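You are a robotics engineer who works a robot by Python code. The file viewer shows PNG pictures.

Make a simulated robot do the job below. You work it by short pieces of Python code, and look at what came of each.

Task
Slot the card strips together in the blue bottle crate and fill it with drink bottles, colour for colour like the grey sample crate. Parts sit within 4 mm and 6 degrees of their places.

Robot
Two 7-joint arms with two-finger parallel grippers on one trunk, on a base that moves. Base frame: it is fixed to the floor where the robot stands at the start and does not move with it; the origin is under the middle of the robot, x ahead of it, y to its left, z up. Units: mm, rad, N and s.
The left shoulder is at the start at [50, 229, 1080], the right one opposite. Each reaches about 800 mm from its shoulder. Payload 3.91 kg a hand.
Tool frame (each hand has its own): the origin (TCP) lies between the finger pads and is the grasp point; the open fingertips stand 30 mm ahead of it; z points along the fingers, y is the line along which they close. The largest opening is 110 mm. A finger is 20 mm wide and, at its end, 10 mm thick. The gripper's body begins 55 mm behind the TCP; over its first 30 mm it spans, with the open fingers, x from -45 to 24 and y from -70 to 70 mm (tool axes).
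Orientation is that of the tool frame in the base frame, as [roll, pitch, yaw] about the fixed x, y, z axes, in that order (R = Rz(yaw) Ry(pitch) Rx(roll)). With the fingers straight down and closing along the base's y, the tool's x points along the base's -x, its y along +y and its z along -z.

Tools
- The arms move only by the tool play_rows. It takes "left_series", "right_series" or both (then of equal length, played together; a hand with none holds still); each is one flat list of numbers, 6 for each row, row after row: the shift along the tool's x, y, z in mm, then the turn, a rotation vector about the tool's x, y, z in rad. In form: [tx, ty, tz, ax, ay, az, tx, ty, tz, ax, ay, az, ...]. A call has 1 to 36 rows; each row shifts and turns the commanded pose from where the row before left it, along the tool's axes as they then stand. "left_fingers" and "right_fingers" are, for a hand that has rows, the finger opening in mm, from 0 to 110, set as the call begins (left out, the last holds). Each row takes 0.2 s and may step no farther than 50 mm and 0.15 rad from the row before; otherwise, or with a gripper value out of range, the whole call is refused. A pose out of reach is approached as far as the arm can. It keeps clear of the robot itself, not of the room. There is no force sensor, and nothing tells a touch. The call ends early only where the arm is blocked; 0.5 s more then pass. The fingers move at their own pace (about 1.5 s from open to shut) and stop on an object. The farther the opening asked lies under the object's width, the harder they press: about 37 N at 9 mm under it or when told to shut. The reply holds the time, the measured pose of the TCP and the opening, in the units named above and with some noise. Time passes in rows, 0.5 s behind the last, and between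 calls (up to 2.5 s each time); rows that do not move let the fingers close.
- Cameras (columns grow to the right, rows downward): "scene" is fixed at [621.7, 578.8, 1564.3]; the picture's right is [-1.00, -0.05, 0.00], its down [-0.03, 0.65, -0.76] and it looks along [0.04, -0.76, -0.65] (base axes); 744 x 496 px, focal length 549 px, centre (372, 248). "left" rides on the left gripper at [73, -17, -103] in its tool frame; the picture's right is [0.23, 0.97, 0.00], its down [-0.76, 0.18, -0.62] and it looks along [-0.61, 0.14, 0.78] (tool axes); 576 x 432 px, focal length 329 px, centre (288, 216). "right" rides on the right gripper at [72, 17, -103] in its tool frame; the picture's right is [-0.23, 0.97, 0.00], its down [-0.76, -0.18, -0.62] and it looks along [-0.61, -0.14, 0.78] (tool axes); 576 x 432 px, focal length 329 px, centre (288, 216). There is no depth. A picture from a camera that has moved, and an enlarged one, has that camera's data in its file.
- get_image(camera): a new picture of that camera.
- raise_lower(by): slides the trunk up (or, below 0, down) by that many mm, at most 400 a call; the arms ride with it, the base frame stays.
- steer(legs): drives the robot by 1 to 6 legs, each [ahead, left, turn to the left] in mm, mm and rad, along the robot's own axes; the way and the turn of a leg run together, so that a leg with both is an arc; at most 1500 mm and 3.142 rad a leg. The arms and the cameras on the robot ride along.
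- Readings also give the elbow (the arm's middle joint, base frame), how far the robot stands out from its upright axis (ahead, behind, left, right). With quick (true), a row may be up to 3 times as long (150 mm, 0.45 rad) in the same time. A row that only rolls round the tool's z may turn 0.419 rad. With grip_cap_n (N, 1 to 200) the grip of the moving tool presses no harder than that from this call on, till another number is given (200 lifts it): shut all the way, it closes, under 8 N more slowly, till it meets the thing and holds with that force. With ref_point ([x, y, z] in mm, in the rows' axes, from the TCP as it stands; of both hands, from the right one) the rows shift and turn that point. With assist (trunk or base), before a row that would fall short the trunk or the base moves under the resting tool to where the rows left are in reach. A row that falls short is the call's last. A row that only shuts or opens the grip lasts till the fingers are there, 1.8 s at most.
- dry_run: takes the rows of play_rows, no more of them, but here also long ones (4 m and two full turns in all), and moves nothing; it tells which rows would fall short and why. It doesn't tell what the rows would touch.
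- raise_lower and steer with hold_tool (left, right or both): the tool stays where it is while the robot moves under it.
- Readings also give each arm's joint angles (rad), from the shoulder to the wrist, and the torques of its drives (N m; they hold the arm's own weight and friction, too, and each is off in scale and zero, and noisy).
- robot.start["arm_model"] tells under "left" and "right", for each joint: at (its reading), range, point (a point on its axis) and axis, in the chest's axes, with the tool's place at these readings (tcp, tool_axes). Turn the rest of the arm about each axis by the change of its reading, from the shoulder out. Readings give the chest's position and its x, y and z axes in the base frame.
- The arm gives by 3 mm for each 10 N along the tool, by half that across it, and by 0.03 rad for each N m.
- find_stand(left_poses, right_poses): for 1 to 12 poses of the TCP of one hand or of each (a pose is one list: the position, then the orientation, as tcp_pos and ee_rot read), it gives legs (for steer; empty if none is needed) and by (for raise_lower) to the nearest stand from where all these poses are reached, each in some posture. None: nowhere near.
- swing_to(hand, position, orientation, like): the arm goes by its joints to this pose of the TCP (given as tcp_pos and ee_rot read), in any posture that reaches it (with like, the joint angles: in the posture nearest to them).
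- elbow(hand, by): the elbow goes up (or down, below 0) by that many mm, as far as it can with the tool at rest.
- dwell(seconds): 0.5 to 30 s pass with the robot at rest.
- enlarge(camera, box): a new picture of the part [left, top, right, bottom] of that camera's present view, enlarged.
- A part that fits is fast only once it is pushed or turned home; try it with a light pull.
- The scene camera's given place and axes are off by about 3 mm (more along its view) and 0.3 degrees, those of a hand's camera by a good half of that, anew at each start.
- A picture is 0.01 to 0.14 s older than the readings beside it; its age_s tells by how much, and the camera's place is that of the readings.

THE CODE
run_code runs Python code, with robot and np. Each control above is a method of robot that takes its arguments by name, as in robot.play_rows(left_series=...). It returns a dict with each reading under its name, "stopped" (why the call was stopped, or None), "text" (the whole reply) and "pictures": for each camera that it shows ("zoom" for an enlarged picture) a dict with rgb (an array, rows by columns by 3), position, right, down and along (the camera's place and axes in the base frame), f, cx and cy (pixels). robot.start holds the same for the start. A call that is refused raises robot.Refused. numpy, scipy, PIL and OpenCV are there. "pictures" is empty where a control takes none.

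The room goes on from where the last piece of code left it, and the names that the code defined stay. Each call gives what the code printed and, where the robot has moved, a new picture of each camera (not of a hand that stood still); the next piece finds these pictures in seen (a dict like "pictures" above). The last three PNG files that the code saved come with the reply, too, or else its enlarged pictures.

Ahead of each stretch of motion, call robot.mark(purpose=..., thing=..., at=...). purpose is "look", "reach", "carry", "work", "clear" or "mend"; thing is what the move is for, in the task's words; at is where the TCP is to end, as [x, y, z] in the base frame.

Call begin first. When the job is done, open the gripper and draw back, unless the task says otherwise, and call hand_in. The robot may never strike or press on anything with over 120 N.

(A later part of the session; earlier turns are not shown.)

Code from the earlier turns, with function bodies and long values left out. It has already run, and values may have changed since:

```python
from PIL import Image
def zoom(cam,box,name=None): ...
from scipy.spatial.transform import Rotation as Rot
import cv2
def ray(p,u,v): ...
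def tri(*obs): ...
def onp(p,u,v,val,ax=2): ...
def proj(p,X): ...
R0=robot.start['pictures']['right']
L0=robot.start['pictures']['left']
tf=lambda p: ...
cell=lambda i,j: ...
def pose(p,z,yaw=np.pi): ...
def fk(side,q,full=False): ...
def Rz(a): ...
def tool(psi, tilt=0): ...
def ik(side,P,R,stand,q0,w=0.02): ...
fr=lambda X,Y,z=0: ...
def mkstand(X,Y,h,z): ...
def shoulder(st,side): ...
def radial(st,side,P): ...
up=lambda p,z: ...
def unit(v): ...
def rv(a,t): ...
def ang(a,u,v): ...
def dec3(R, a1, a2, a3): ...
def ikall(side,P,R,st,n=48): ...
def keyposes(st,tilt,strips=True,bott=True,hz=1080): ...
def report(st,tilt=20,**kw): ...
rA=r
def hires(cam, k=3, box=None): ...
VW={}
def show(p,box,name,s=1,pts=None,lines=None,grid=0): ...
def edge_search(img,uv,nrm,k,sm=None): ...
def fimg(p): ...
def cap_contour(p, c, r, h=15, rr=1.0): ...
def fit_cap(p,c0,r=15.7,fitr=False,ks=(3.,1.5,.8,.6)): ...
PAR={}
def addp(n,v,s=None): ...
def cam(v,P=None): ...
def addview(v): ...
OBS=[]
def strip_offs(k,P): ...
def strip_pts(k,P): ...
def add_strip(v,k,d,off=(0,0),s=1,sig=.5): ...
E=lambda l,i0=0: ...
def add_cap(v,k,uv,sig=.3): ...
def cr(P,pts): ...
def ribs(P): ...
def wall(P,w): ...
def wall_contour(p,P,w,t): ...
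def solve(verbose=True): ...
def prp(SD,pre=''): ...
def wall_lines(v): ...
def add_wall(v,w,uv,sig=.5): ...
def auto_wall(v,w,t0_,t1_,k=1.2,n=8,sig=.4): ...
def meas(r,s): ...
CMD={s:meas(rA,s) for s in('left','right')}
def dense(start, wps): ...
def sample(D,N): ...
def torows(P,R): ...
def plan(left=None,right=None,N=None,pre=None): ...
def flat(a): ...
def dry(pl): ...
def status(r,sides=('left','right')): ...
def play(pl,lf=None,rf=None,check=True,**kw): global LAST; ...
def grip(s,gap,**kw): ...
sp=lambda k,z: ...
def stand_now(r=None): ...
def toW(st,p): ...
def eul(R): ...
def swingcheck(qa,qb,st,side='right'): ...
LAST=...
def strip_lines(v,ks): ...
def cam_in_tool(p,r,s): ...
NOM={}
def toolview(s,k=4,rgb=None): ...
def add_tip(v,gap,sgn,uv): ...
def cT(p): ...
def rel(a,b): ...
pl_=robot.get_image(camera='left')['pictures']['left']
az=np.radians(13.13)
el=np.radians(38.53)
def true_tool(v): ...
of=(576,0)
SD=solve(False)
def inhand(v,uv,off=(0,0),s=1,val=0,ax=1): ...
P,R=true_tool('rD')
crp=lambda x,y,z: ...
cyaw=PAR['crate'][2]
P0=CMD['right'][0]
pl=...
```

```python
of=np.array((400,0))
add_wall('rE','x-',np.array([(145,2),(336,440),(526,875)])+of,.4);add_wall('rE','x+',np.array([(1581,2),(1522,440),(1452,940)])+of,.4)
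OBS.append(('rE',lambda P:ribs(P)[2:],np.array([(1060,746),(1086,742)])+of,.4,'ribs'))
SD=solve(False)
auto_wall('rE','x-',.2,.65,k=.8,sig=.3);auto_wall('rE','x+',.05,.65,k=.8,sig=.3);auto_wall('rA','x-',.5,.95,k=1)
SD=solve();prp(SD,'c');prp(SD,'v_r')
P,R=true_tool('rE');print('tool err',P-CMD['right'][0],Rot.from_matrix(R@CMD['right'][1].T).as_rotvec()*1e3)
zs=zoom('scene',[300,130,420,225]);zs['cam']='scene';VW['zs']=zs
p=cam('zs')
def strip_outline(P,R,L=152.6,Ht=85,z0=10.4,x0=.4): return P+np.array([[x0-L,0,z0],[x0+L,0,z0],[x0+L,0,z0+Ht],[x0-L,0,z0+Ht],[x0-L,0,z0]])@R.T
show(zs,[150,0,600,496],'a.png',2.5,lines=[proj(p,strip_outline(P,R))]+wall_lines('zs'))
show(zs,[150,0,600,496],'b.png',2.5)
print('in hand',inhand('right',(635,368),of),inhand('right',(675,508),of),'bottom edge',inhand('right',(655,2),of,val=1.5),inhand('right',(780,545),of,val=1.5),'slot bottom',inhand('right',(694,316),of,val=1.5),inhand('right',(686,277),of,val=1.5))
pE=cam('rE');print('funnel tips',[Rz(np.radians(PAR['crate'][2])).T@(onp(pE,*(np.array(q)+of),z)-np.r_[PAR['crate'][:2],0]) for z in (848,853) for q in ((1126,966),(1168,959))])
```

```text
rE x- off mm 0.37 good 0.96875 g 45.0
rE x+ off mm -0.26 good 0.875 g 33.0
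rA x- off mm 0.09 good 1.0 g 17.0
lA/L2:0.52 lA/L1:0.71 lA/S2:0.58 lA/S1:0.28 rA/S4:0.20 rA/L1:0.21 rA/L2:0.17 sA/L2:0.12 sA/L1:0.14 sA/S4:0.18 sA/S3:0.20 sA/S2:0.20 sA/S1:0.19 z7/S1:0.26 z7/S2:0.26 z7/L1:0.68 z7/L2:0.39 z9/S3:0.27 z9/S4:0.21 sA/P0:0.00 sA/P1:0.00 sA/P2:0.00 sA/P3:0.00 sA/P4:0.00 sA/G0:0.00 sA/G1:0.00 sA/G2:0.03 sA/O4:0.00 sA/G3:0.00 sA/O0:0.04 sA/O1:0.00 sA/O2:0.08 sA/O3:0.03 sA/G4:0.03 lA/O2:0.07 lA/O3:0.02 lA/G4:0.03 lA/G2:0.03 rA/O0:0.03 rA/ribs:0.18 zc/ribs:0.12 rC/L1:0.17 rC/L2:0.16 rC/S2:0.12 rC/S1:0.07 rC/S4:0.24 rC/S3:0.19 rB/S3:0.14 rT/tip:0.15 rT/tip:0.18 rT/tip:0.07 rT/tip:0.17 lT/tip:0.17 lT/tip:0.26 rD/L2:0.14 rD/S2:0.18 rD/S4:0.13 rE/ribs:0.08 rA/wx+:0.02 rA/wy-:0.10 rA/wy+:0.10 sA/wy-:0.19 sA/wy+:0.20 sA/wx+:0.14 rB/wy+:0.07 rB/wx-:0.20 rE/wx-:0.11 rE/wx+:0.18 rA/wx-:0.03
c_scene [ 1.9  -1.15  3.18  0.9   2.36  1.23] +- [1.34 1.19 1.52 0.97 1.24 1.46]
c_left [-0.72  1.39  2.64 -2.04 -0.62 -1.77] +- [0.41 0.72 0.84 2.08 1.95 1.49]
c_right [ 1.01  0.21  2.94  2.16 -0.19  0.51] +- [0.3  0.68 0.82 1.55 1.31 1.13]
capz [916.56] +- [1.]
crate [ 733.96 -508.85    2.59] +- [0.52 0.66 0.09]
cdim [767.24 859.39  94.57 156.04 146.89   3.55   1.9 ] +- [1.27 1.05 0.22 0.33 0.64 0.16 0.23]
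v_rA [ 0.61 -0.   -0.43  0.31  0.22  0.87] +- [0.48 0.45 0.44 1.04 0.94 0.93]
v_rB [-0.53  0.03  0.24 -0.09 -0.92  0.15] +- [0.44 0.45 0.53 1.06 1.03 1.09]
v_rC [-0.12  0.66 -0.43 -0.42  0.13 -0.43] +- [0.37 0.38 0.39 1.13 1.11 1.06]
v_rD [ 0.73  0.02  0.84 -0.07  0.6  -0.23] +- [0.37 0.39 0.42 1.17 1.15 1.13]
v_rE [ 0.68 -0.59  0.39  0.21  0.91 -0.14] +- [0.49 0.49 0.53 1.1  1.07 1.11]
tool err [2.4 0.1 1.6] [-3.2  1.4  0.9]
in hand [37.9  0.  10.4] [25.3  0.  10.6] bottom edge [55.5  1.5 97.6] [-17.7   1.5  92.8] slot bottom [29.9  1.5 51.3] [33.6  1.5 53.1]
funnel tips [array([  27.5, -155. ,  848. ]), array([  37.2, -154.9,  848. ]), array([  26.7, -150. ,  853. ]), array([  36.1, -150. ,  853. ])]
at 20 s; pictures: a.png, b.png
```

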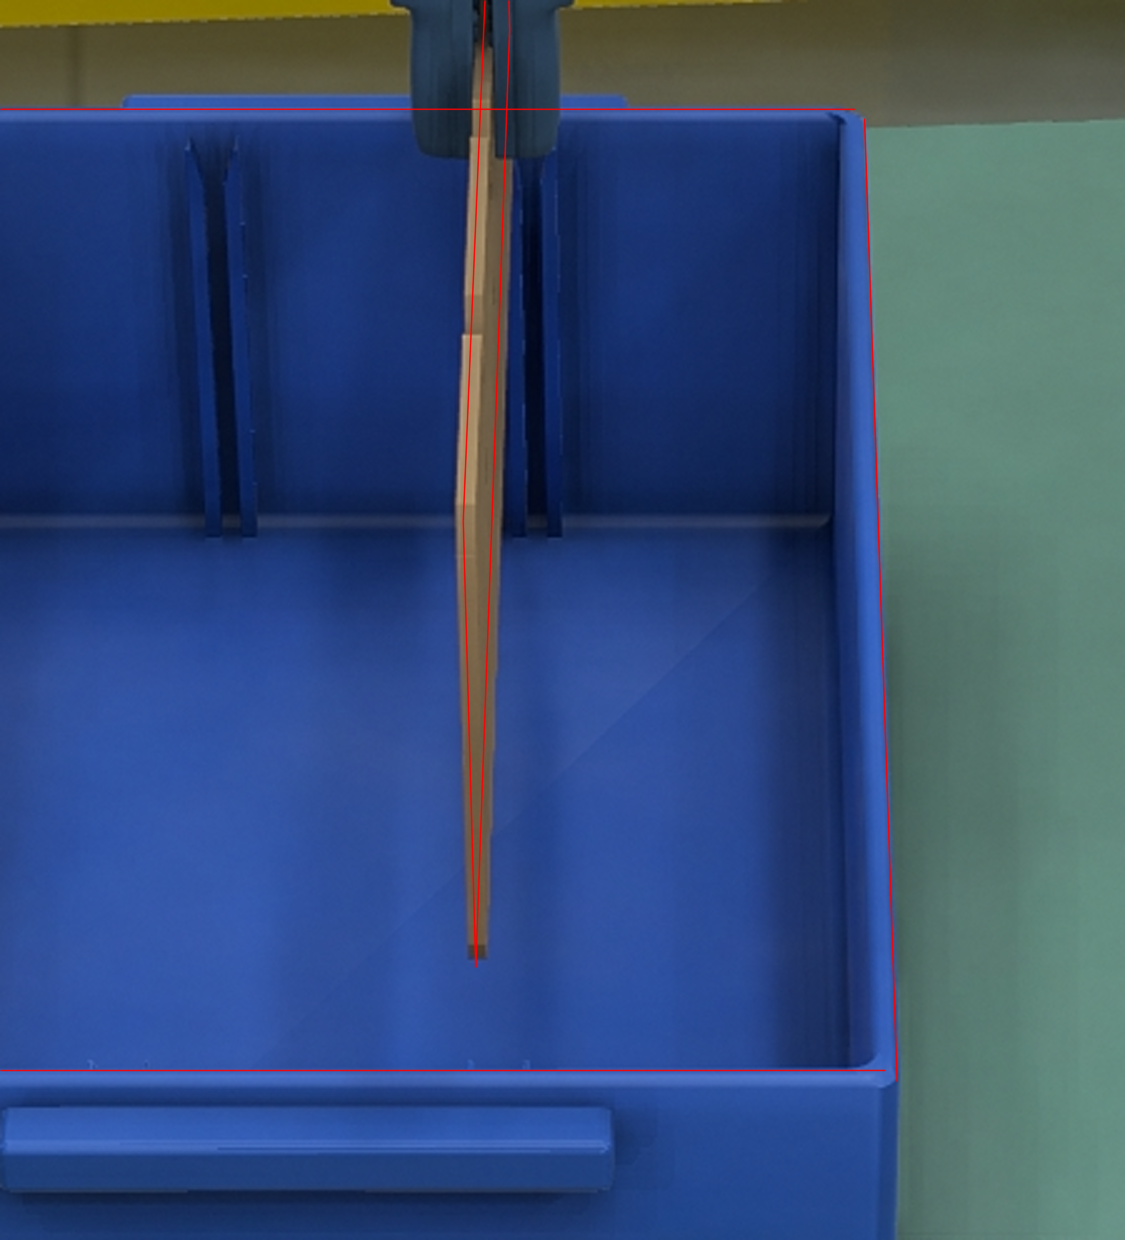

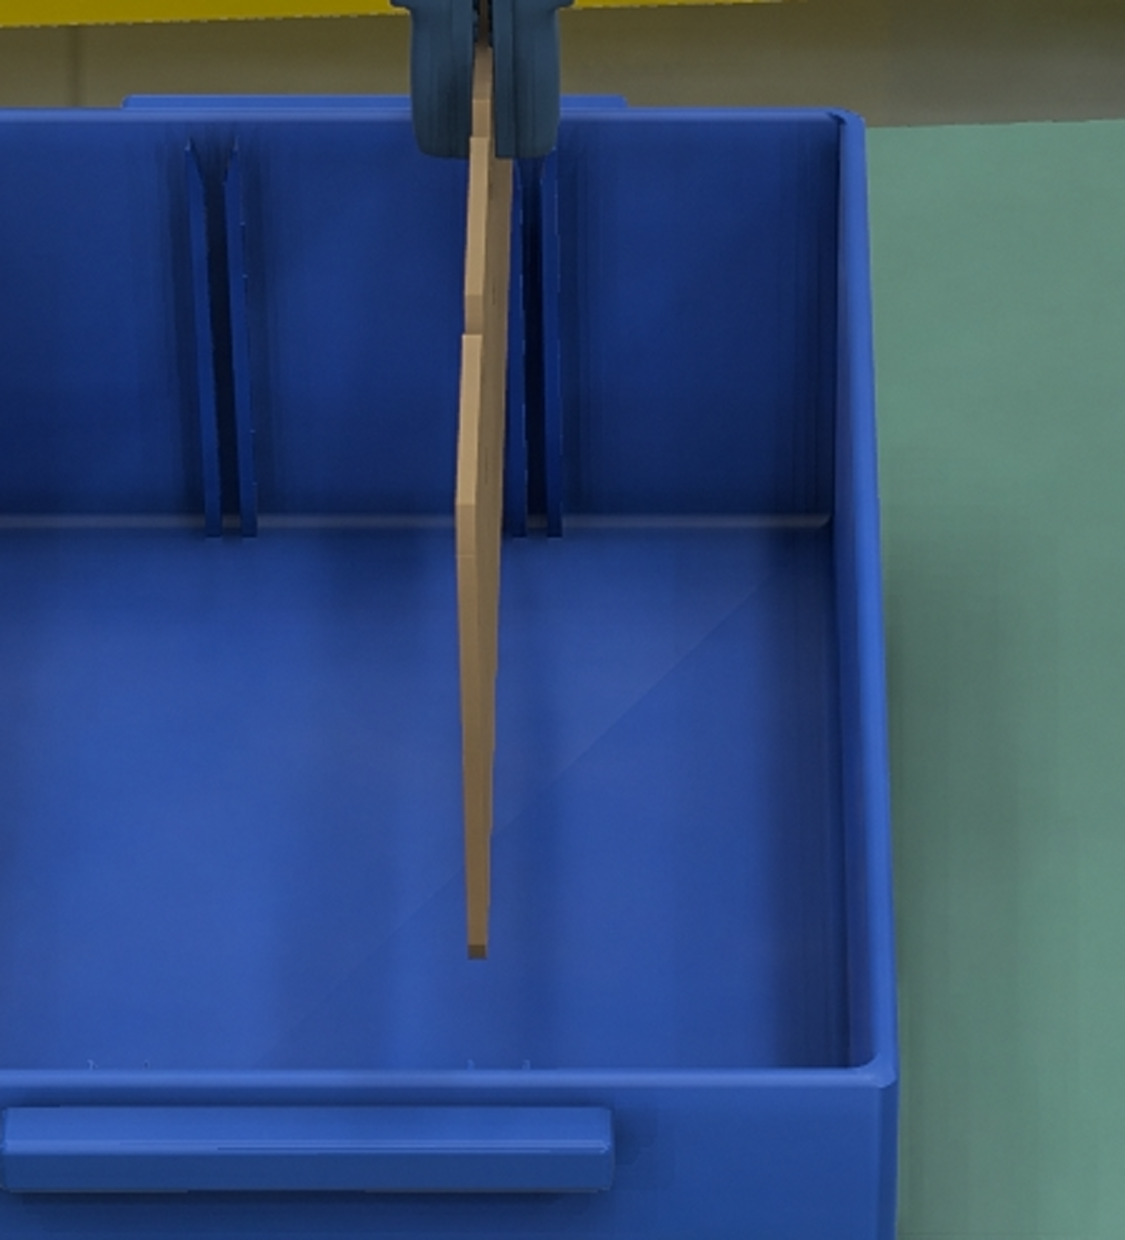

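```python
def corrected(side,v,Pt,Rt,wr=0.6):
    P,R=true_tool(v);Pc,Rc=CMD[side]
    e=Rot.from_matrix(R@Rc.T).as_rotvec()
    return Pt-(P-Pc),Rot.from_rotvec(-e*wr).as_matrix()@Rt
cyaw=PAR['crate'][2]
Pt,Rt=corrected('right','rE',crp(-31.1,-0.5,0),tool(90+cyaw));print(Pt,CMD['right'][0])
Pt[0]+=0.4
pl=plan(right=[dict(p=up(Pt,964),R=Rt,v=8,b=2),dict(p=up(Pt,935),v=8)]);print(pl['right'][0])
play(pl)
zs=zoom('scene',[300,130,420,225]);zs['cam']='scene';VW['zs']=zs
show(zs,[150,0,600,496],'b.png',2.5)
VW['rF']=hires('right',4,[144,0,576,300]);addview('rF')
show(VW['rF'],[400,0,2304,1200],'a.png',.8,lines=wall_lines('rF'))
```

```text
[ 700.5 -510.9   -1.6] [ 704.  -510.8  972. ]
[[ 704.  -510.8  972. ]
 [ 703.2 -510.8  969.9]
 [ 701.1 -510.8  964. ]
 [ 700.9 -510.9  957.2]
 [ 700.9 -510.9  950.4]
 [ 700.9 -510.9  943.5]
 [ 700.9 -510.9  937.3]
 [ 700.9 -510.9  935. ]]
dry 7 every row is in reach
 right t=21.7 pos [ 700.8 -510.9  934.2] err [-0.1 -0.  -0.8] rot(mrad) [-3. -4.  2.] gap 1.8 q [ 110.   85. -118.  101.  -90.   82.  -56.] elb [ 450. -673. 1166.] chest z 1161.2
at 22 s; pictures: scene, right, b.png, a.png
```

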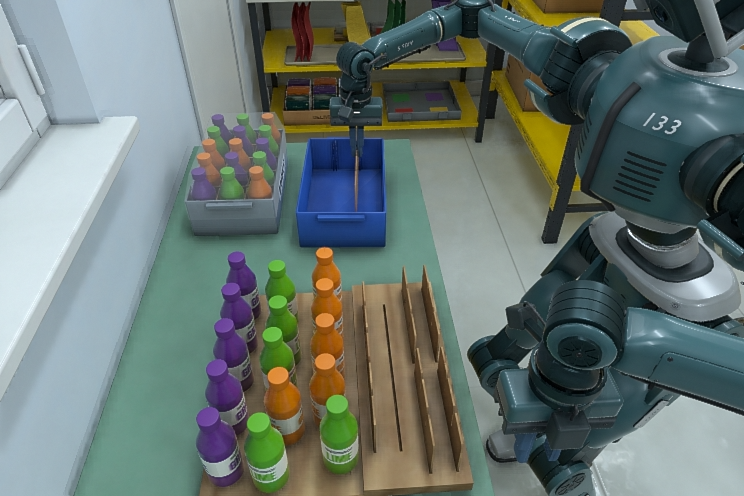

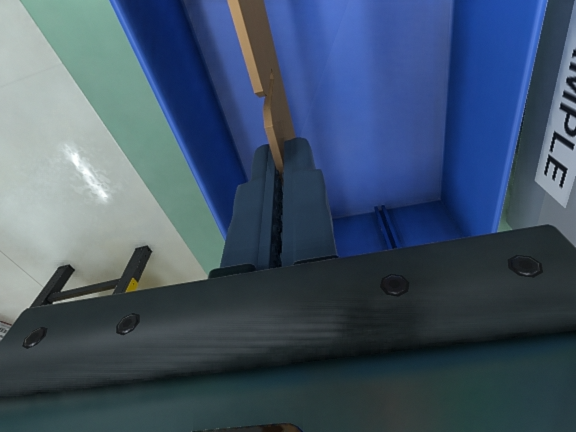

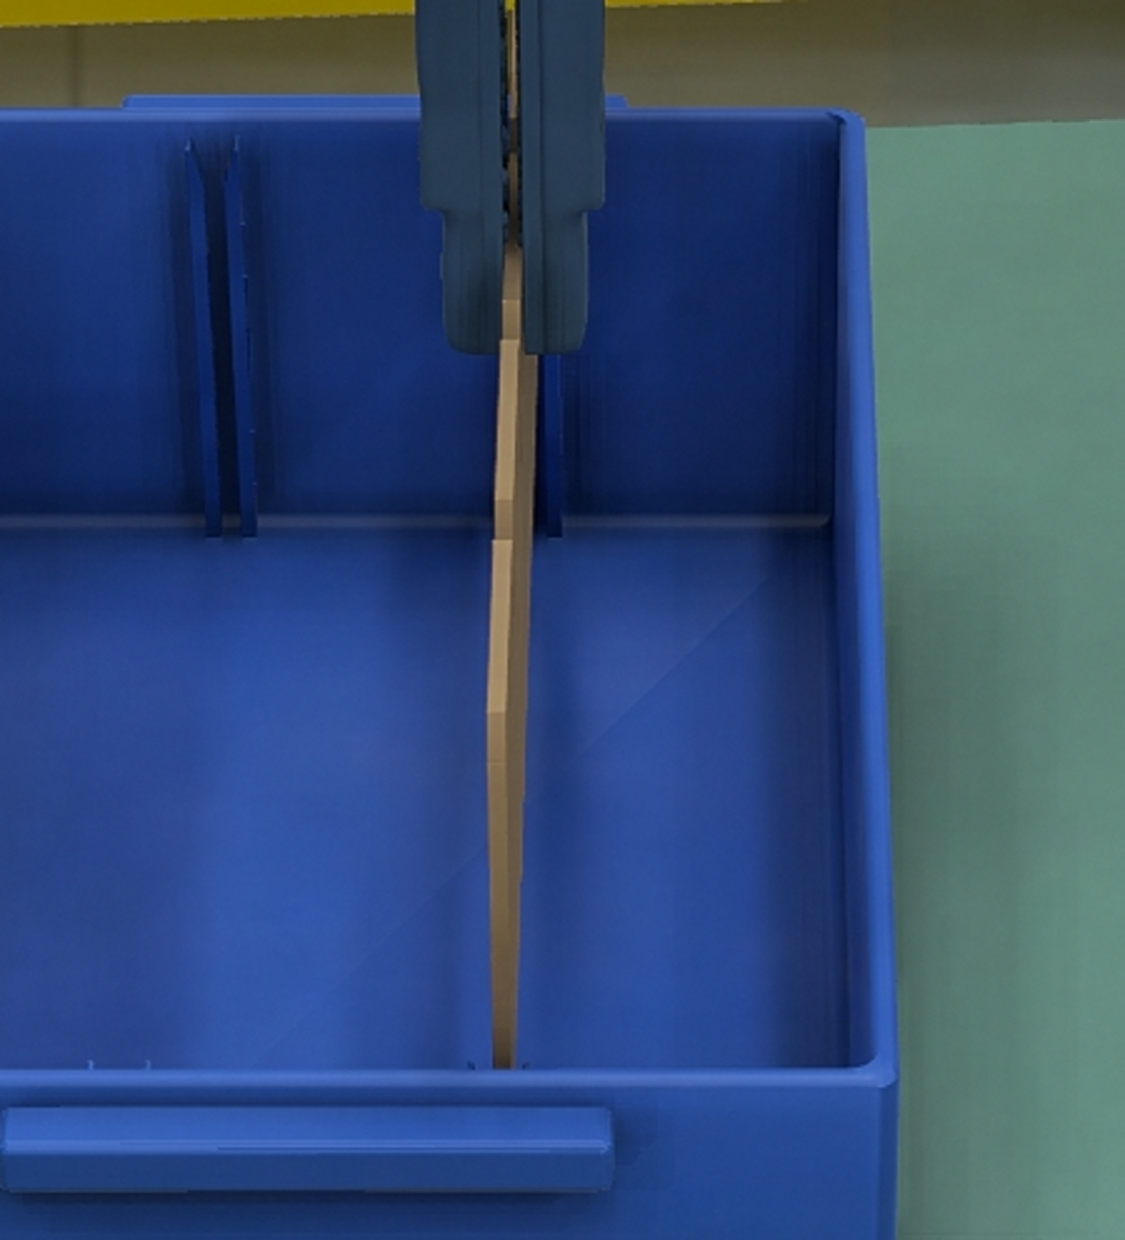

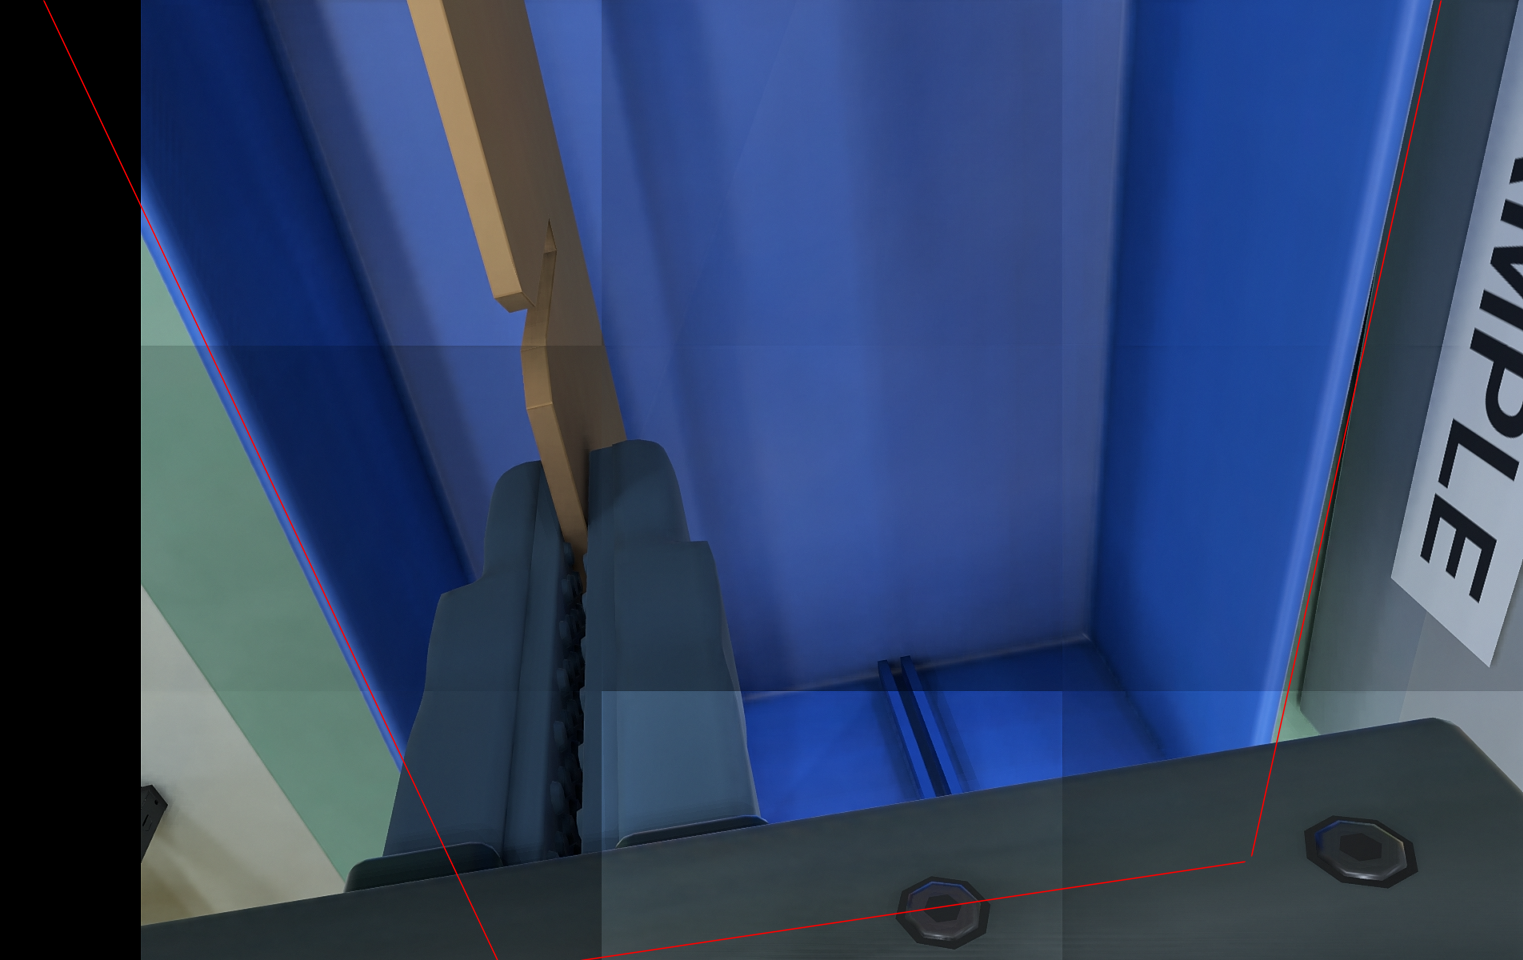

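```python
of=np.array((400,0))
add_wall('rF','x-',np.array([(142,235),(270,500),(399,768)])/.8+of,.5);add_wall('rF','x+',np.array([(1433,2),(1353,370),(1273,740)])/.8+of,.5)
OBS.append(('rF',lambda P:ribs(P)[2:],np.array([(883,661),(906,657)])/.8+of,.4,'ribs'))
SD=solve(False)
auto_wall('rF','x-',.27,.5,k=.6,sig=.3);auto_wall('rF','x+',.15,.62,k=.6,sig=.3)
SD=solve(False);prp(SD,'c');prp(SD,'v_r')
P,R=true_tool('rF');print('tool err',P-CMD['right'][0],Rot.from_matrix(R@CMD['right'][1].T).as_rotvec()*1e3)
def tocr(p): return Rz(np.radians(PAR['crate'][2])).T@(np.asarray(p)-np.r_[PAR['crate'][:2],0])
print('strip ends in crate',[tocr(x) for x in strip_outline(P,R)[2:4]])
Pt,Rt=corrected('right','rF',crp(-31.1,-0.5,PAR['cdim'][0]+95.4-1.5),tool(90+PAR['crate'][2]));print(Pt,CMD['right'][0])
Pt[:2]=(Pt[:2]+CMD['right'][0][:2])/2
pl=plan(right=[dict(p=up(Pt,872),v=16,b=2),dict(p=Pt,v=6)]);print(pl['right'][0][:,2])
play(pl)
VW['rG']=hires('right',4,[144,0,576,300]);addview('rG')
show(VW['rG'],[400,0,2304,1200],'a.png',.8,lines=wall_lines('rG'))
zs=zoom('scene',[300,130,420,225]);zs['cam']='scene';VW['zs']=zs
show(zs,[150,0,600,496],'b.png',2.5)
```

```text
rF x- off mm 0.27 good 1.0 g 38.0
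rF x+ off mm 0.03 good 0.9375 g 79.0
c_scene [ 1.46 -1.01  3.21  1.12  3.01  1.78] +- [1.32 1.17 1.5  0.94 1.19 1.44]
c_left [-0.68  1.37  2.6  -2.12 -0.94 -1.3 ] +- [0.41 0.72 0.84 2.07 1.95 1.47]
c_right [ 1.09  0.24  2.92  2.56 -0.78  0.88] +- [0.3  0.68 0.82 1.47 1.26 1.09]
capz [916.6] +- [0.99]
crate [ 733.39 -508.85    2.54] +- [0.43 0.61 0.08]
cdim [767.55 859.61  94.54 156.03 146.91   3.56   1.99] +- [1.23 1.03 0.21 0.31 0.62 0.14 0.22]
v_rA [ 0.65 -0.04 -0.56  0.4   0.18  0.93] +- [0.48 0.44 0.43 1.03 0.93 0.92]
v_rB [-0.65  0.17  0.26 -0.29 -1.1   0.21] +- [0.43 0.44 0.53 1.05 1.02 1.08]
v_rC [-0.17  0.75 -0.4  -0.5   0.09 -0.4 ] +- [0.36 0.38 0.38 1.13 1.11 1.05]
v_rD [ 0.68  0.1   0.86 -0.12  0.57 -0.21] +- [0.37 0.39 0.41 1.17 1.15 1.13]
v_rE [ 0.28 -0.31  0.3  -0.1   0.58 -0.27] +- [0.44 0.46 0.47 1.06 1.03 1.1 ]
v_rF [ 0.72 -0.61  0.17  0.63  0.52  0.11] +- [0.43 0.45 0.45 1.07 1.05 1.13]
tool err [ 0.3 -1.  -0.3] [-3.9 -2.9  1.6]
strip ends in crate [array([-32.2, 151.2, 839. ]), array([ -31.6, -154. ,  839.6])]
[ 702.  -509.7  861.8] [ 700.9 -510.9  935. ]
[935.  930.2 916.9 902.5 888.1 874.7 868.5 863.6 861.8]
dry 8 every row is in reach
 right t=23.6 pos [ 701.5 -510.2  861.7] err [ 0.   0.1 -0.1] rot(mrad) [-3.  1.  3.] gap 1.8 q [ 100.   81. -121.   98.  -91.   69.  -56.] elb [ 468. -664. 1162.] chest z 1161.2
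at 24 s; pictures: scene, right, a.png, b.png
```

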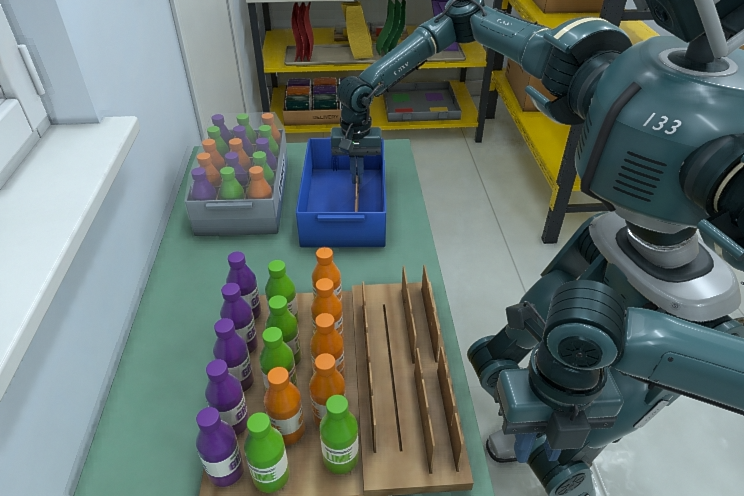

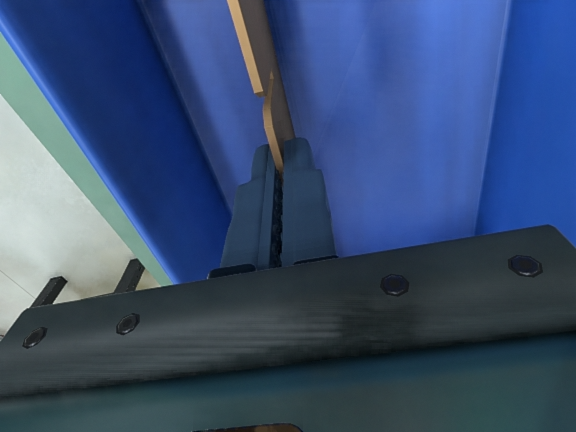

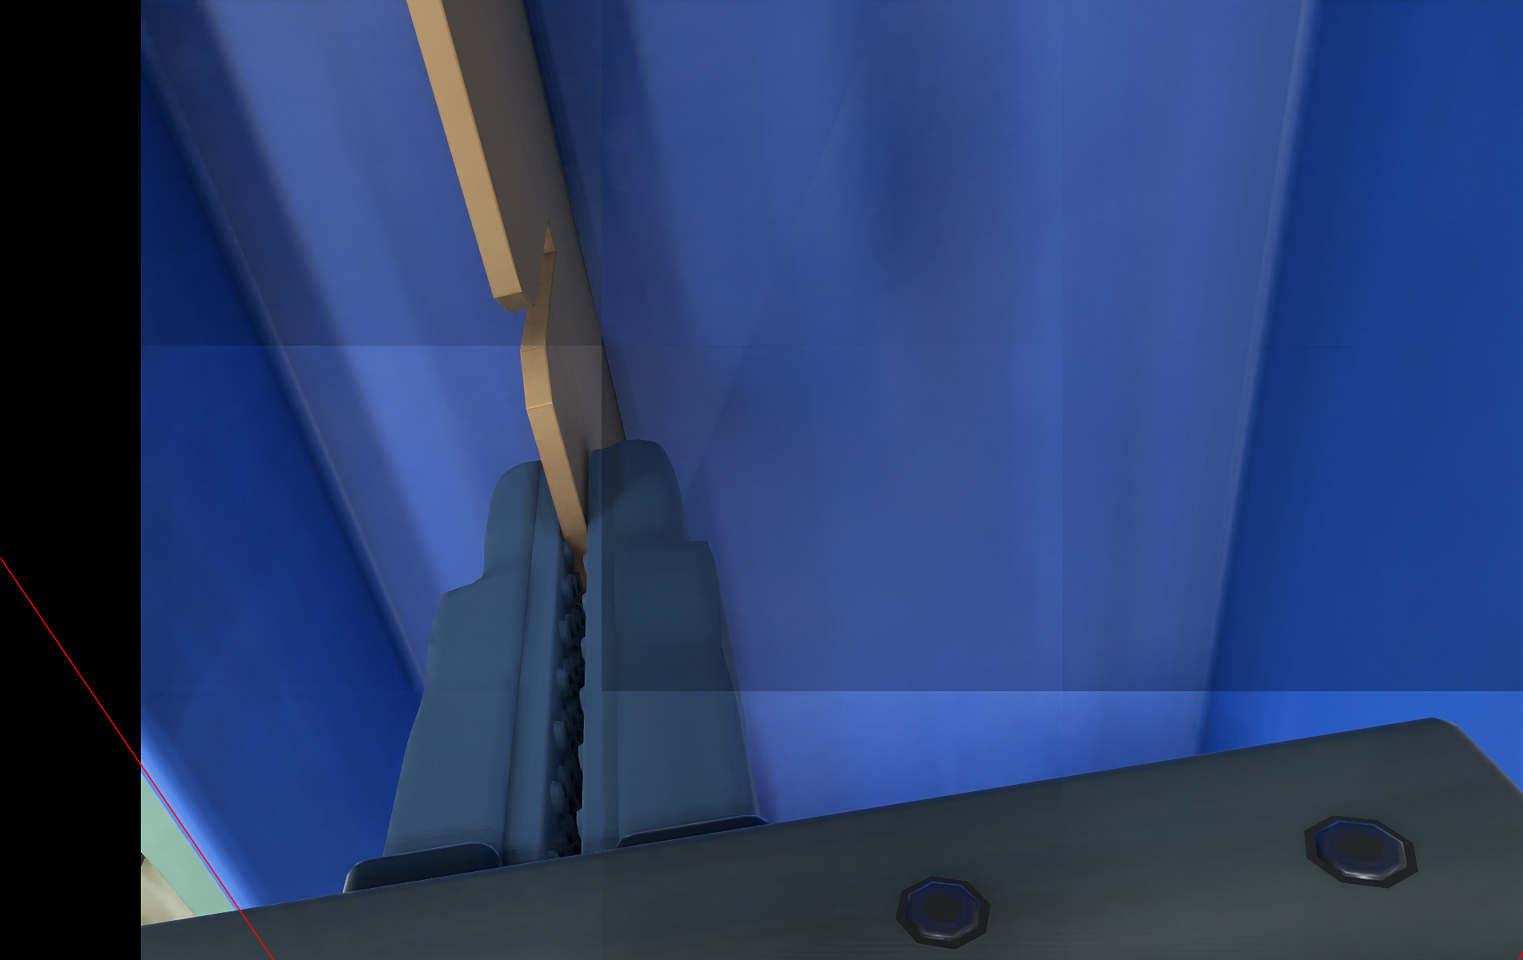

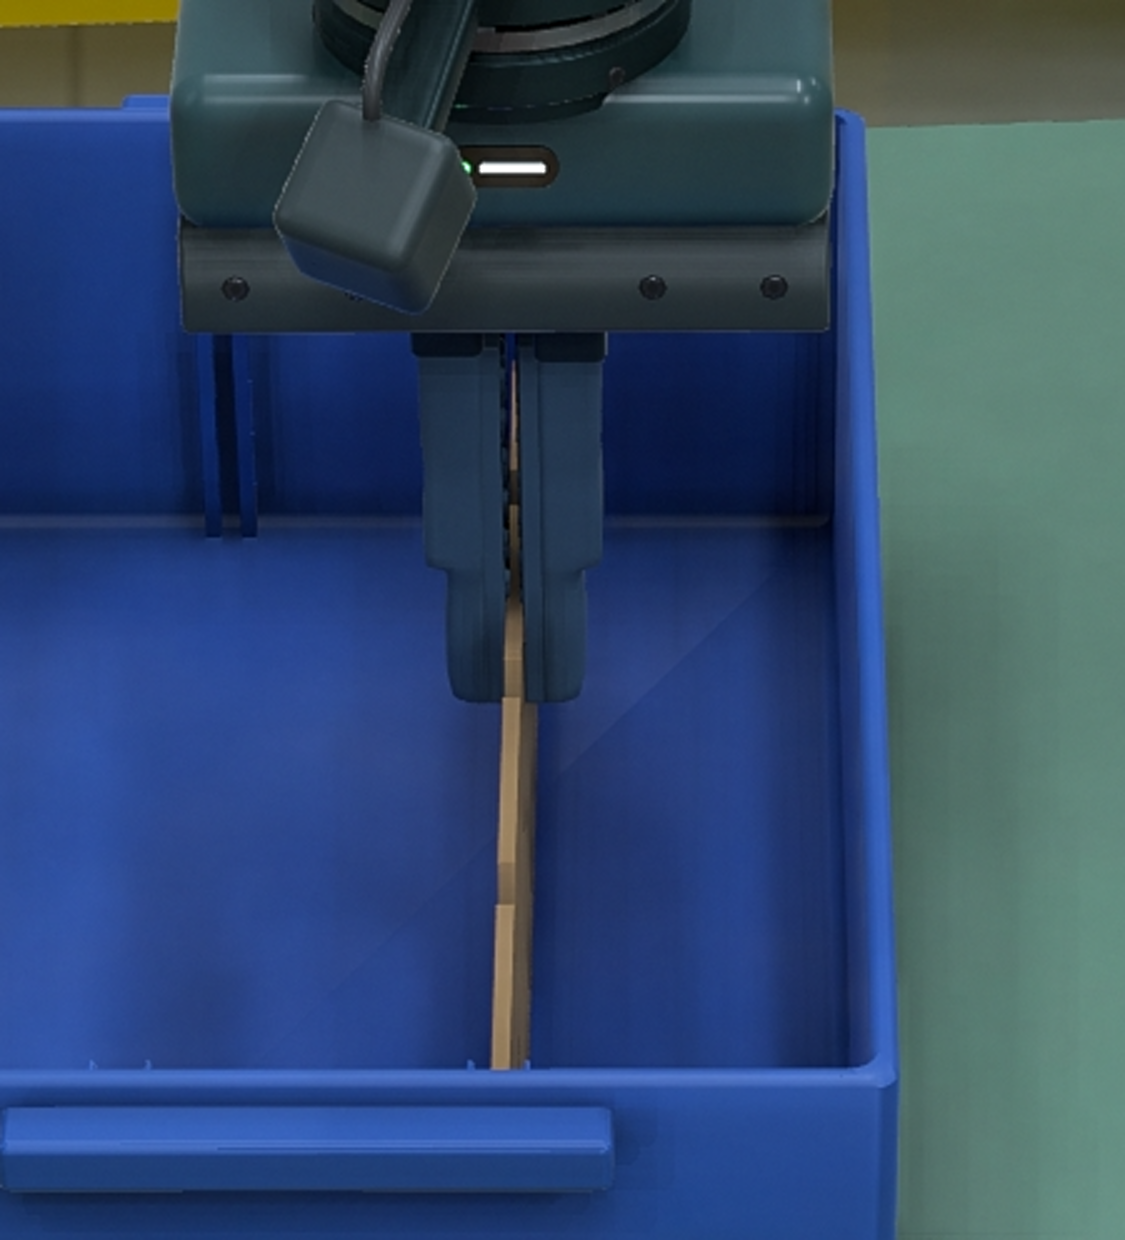

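```python
print(LAST['right_joint torques'])
robot.mark(purpose='work',thing='first long card strip (press home)',at=(CMD['right'][0]-[0,0,2.5]).tolist())
r=play(plan(right=[dict(p=CMD['right'][0]-[0,0,2.5],v=6)]),check=False);print(r['right_joint torques'])
zs2=zoom('scene',[300,130,420,225]);zs2['cam']='scene'
robot.mark(purpose='clear',thing='first long card strip',at=up(CMD['right'][0],930).tolist())
r=grip('right',24);print(r['right_joint torques'])
zs3=zoom('scene',[300,130,420,225]);zs3['cam']='scene'
Image.fromarray(cv2.resize(np.concatenate([z['rgb'][200:450,310:400] for z in (zs,zs2,zs3)],1),None,fx=4,fy=4,interpolation=cv2.INTER_CUBIC)).save('a.png')
robot.mark(purpose='reach',thing='second long card strip',at=sp('L2',864.5).tolist())
P0=CMD['right'][0]
pl=plan(right=[dict(p=up(P0,895),v=25,b=0,R=CMD['right'][1]),dict(p=up(P0,975),b=(50,70)),dict(p=sp('L2',975),b=(70,40),R=tool(96.6)),dict(p=sp('L2',900))]);print(pl['right'][0])
play(pl)
VW['rH']=hires('right',4,[144,0,576,300]);addview('rH')
show(VW['rH'],[576,0,2304,1100],'b.png',.9,lines=strip_lines('rH',['L2','S2','S4']))
```

```text
[7.87, -2.14, 5.91, 0.55, 0.03, -0.09, -0.02]
 right t=24.2 pos [ 701.6 -510.1  861.6] err [0.1 0.2 2.3] rot(mrad) [-3.  1.  3.] gap 1.8 q [ 100.   81. -121.   98.  -91.   69.  -56.] elb [ 468. -661. 1161.] chest z 1161.3
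[5.7, -2.68, 4.49, 0.63, 0.06, -0.52, -0.04]
 right t=25.0 pos [ 701.7 -510.   858.6] err [ 0.2  0.3 -0.7] rot(mrad) [-3.  1.  3.] gap 23.7 q [ 100.   81. -121.   98.  -91.   68.  -56.] elb [ 468. -661. 1161.] chest z 1161.1
[8.25, -1.34, 6.02, 0.74, -0.03, -0.17, -0.01]
[[ 701.5 -510.3  859.3]
 [ 701.5 -510.3  867.5]
 [ 701.5 -510.3  890.1]
 [ 701.5 -510.3  920. ]
 [ 700.4 -499.6  960.2]
 [ 696.2 -457.5  974.3]
 [ 691.7 -412.4  975. ]
 [ 687.2 -367.3  975. ]
 [ 682.7 -322.2  975. ]
 [ 678.3 -277.   975. ]
 [ 673.8 -231.9  975. ]
 [ 669.3 -186.8  975. ]
 [ 664.8 -141.7  975. ]
 [ 660.3  -96.6  975. ]
 [ 655.8  -51.5  973.6]
 [ 651.8  -11.5  955.3]
 [ 651.2   -5.3  915.1]
 [ 651.2   -5.3  900. ]]
dry 17 every row is in reach
 right t=28.8 pos [650.   -5.  900.6] err [-1.2  0.3  0.6] rot(mrad) [-2. -1.  0.] gap 23.7 q [  92.    3. -108.   65.  -81.   75.  -15.] elb [ 589. -292. 1166.] chest z 1161.2
at 29 s; pictures: scene, right, a.png, b.png
```

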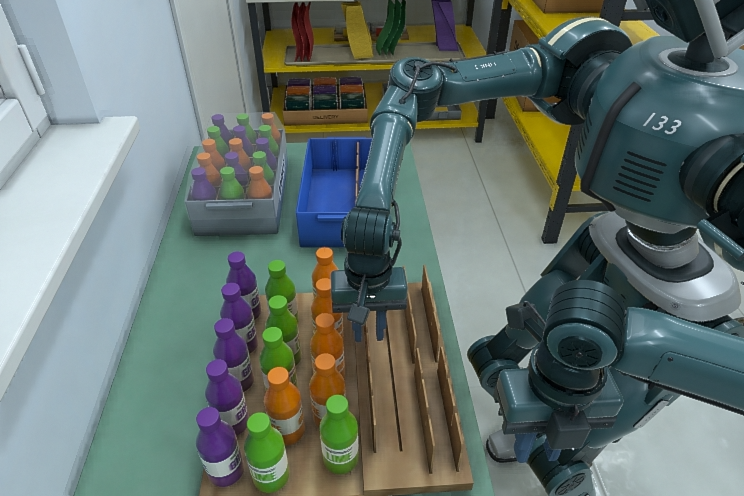

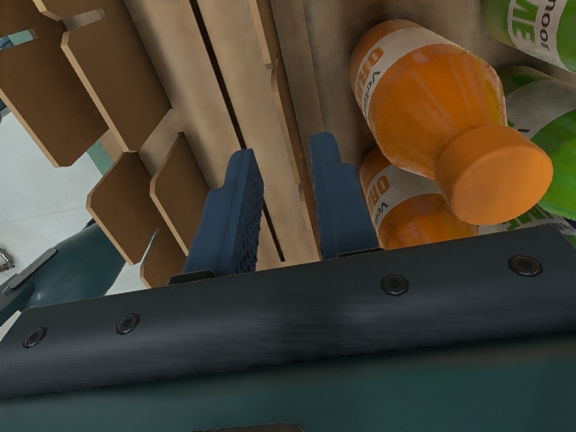

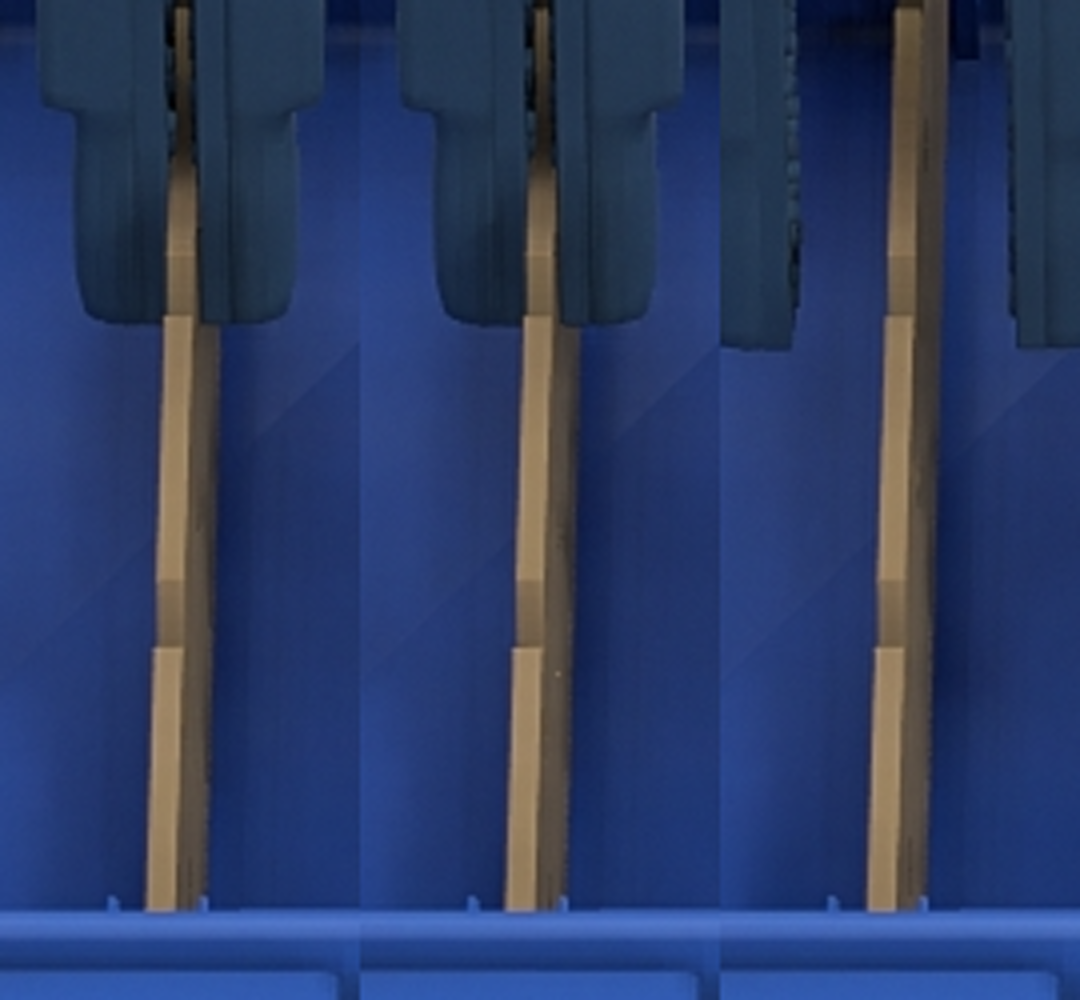

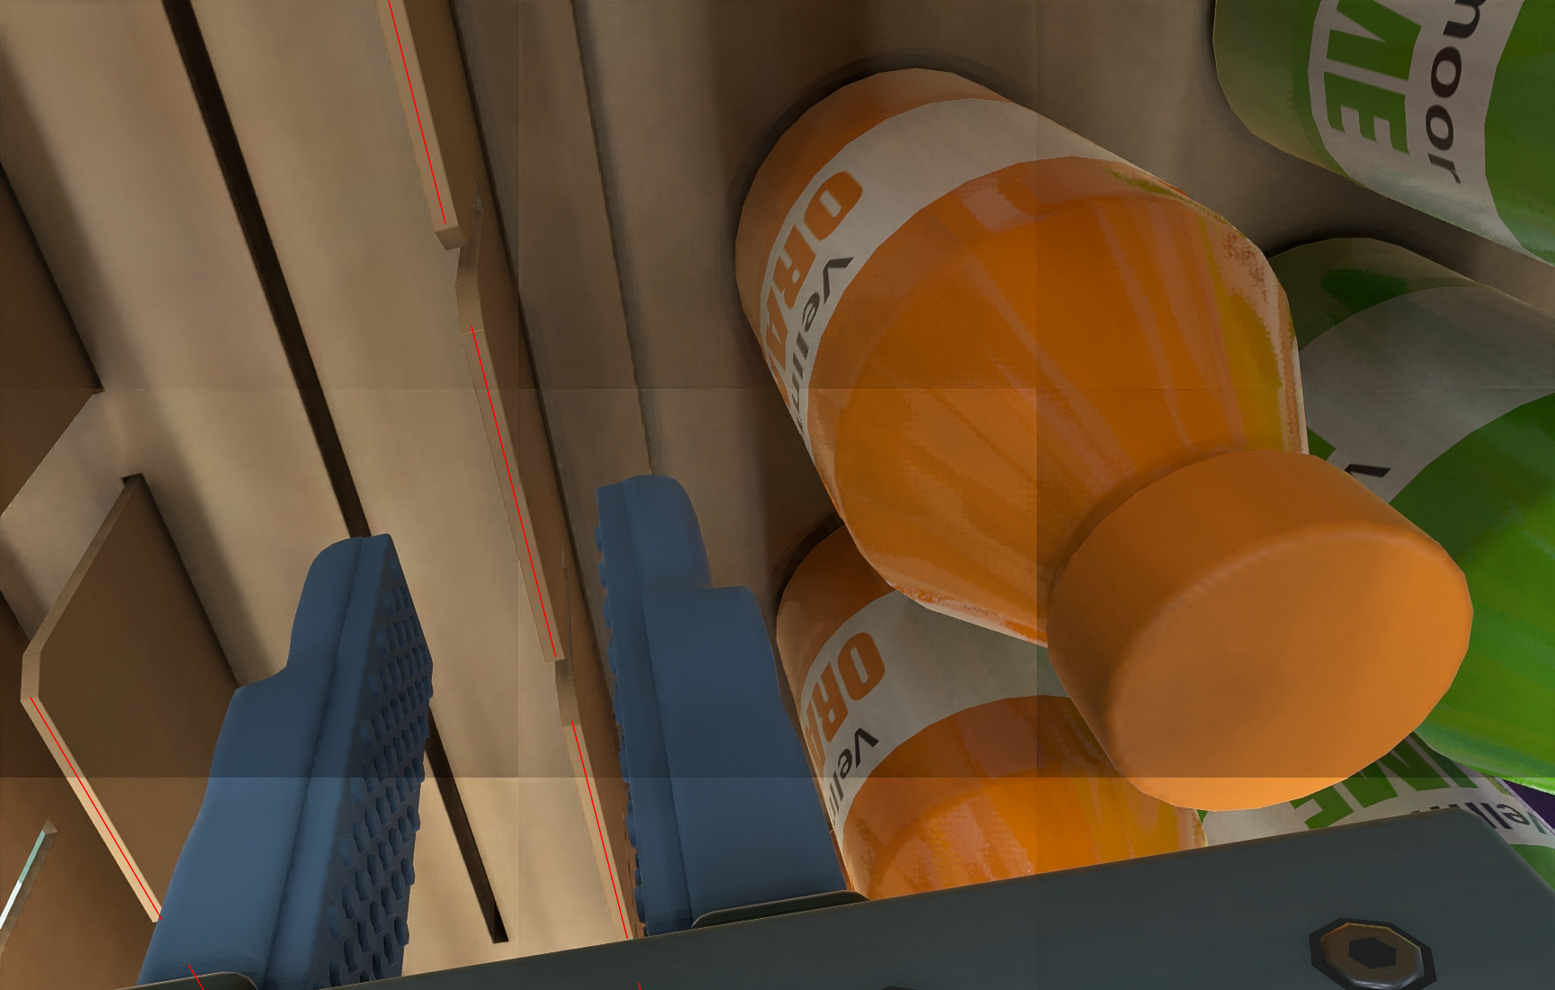

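```python
of=(576,0)
add_strip('rH','L2',{6:(446,229),5:(472,331),4:(554,659),3:(571,724)},of,.9,.3);add_strip('rH','S4',{5:(30,699)},of,.9,.3)
def obs_cap(v,k,z=None,sig=.25):
    addview(v);p=cam(v);c,r_,q=fit_cap(p,np.r_[PAR['b_'+k],PAR['capz'][0]],r=15.0)
    print(v,k,'shift',(c[:2]-PAR['b_'+k]).round(2),'q',round(q,2))
    if q>.7: add_cap(v,k,proj(p,c),sig)
    return c,q
obs_cap('rH','O2')
SD=solve(False);prp(SD,'c');prp(SD,'s_L2');prp(SD,'b_O2');prp(SD,'sdim')
P,R=true_tool('rH');print('tool err',P-CMD['right'][0],Rot.from_matrix(R@CMD['right'][1].T).as_rotvec()*1e3)
Pt,Rt=corrected('right','rH',sp('L2',865),tool(96.6));Pt=(Pt+sp('L2',865))/2;Pt[2]=865;print(Pt)
play(plan(right=[dict(p=Pt,R=Rt,v=18)]))
r=grip('right',0)
VW['rI']=hires('right',4,[144,0,576,300]);addview('rI')
show(VW['rI'],[576,0,2304,1100],'a.png',.9,lines=strip_lines('rI',['L2','S4']))
```

```text
rH O2 shift [-0.3 -0.7] q 1.0
c_scene [ 1.71 -1.11  3.31  1.09  2.84  2.04] +- [1.26 1.14 1.46 0.92 1.15 1.38]
c_left [-0.66  1.3   2.54 -2.25 -1.05 -1.22] +- [0.41 0.72 0.84 2.04 1.92 1.45]
c_right [ 1.09  0.17  2.83  2.31 -0.8   0.75] +- [0.29 0.67 0.81 1.4  1.24 1.06]
capz [916.67] +- [0.98]
crate [ 733.34 -508.83    2.55] +- [0.43 0.6  0.08]
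cdim [767.66 859.7   94.52 156.01 146.86   3.56   1.98] +- [1.22 1.03 0.21 0.3  0.61 0.14 0.22]
s_L2 [651.18  -5.33   6.52] +- [0.34 0.41 0.08]
b_O2 [718.68   2.24] +- [0.42 0.45]
sdim [851.45  62.04   6.05 148.79  86.55] +- [0.98 0.1  0.05 0.27 0.15]
tool err [-1.  -0.2  1.1] [-1.4 -2.1 -1. ]
[651.7  -5.3 865. ]
dry 4 every row is in reach
 right t=30.1 pos [650.5  -4.9 865.7] err [-1.2  0.4  0.7] rot(mrad) [-2. -2. -1.] gap 23.7 q [  88.    3. -109.   63.  -83.   72.  -16.] elb [ 588. -283. 1144.] chest z 1161.2
 right t=30.8 pos [650.5  -5.  865.6] err [-1.2  0.3  0.6] rot(mrad) [-3. -2. -1.] gap 2.0 q [  88.    3. -109.   63.  -83.   72.  -16.] elb [ 588. -283. 1144.] chest z 1161.2
at 31 s; pictures: scene, right, a.png
```

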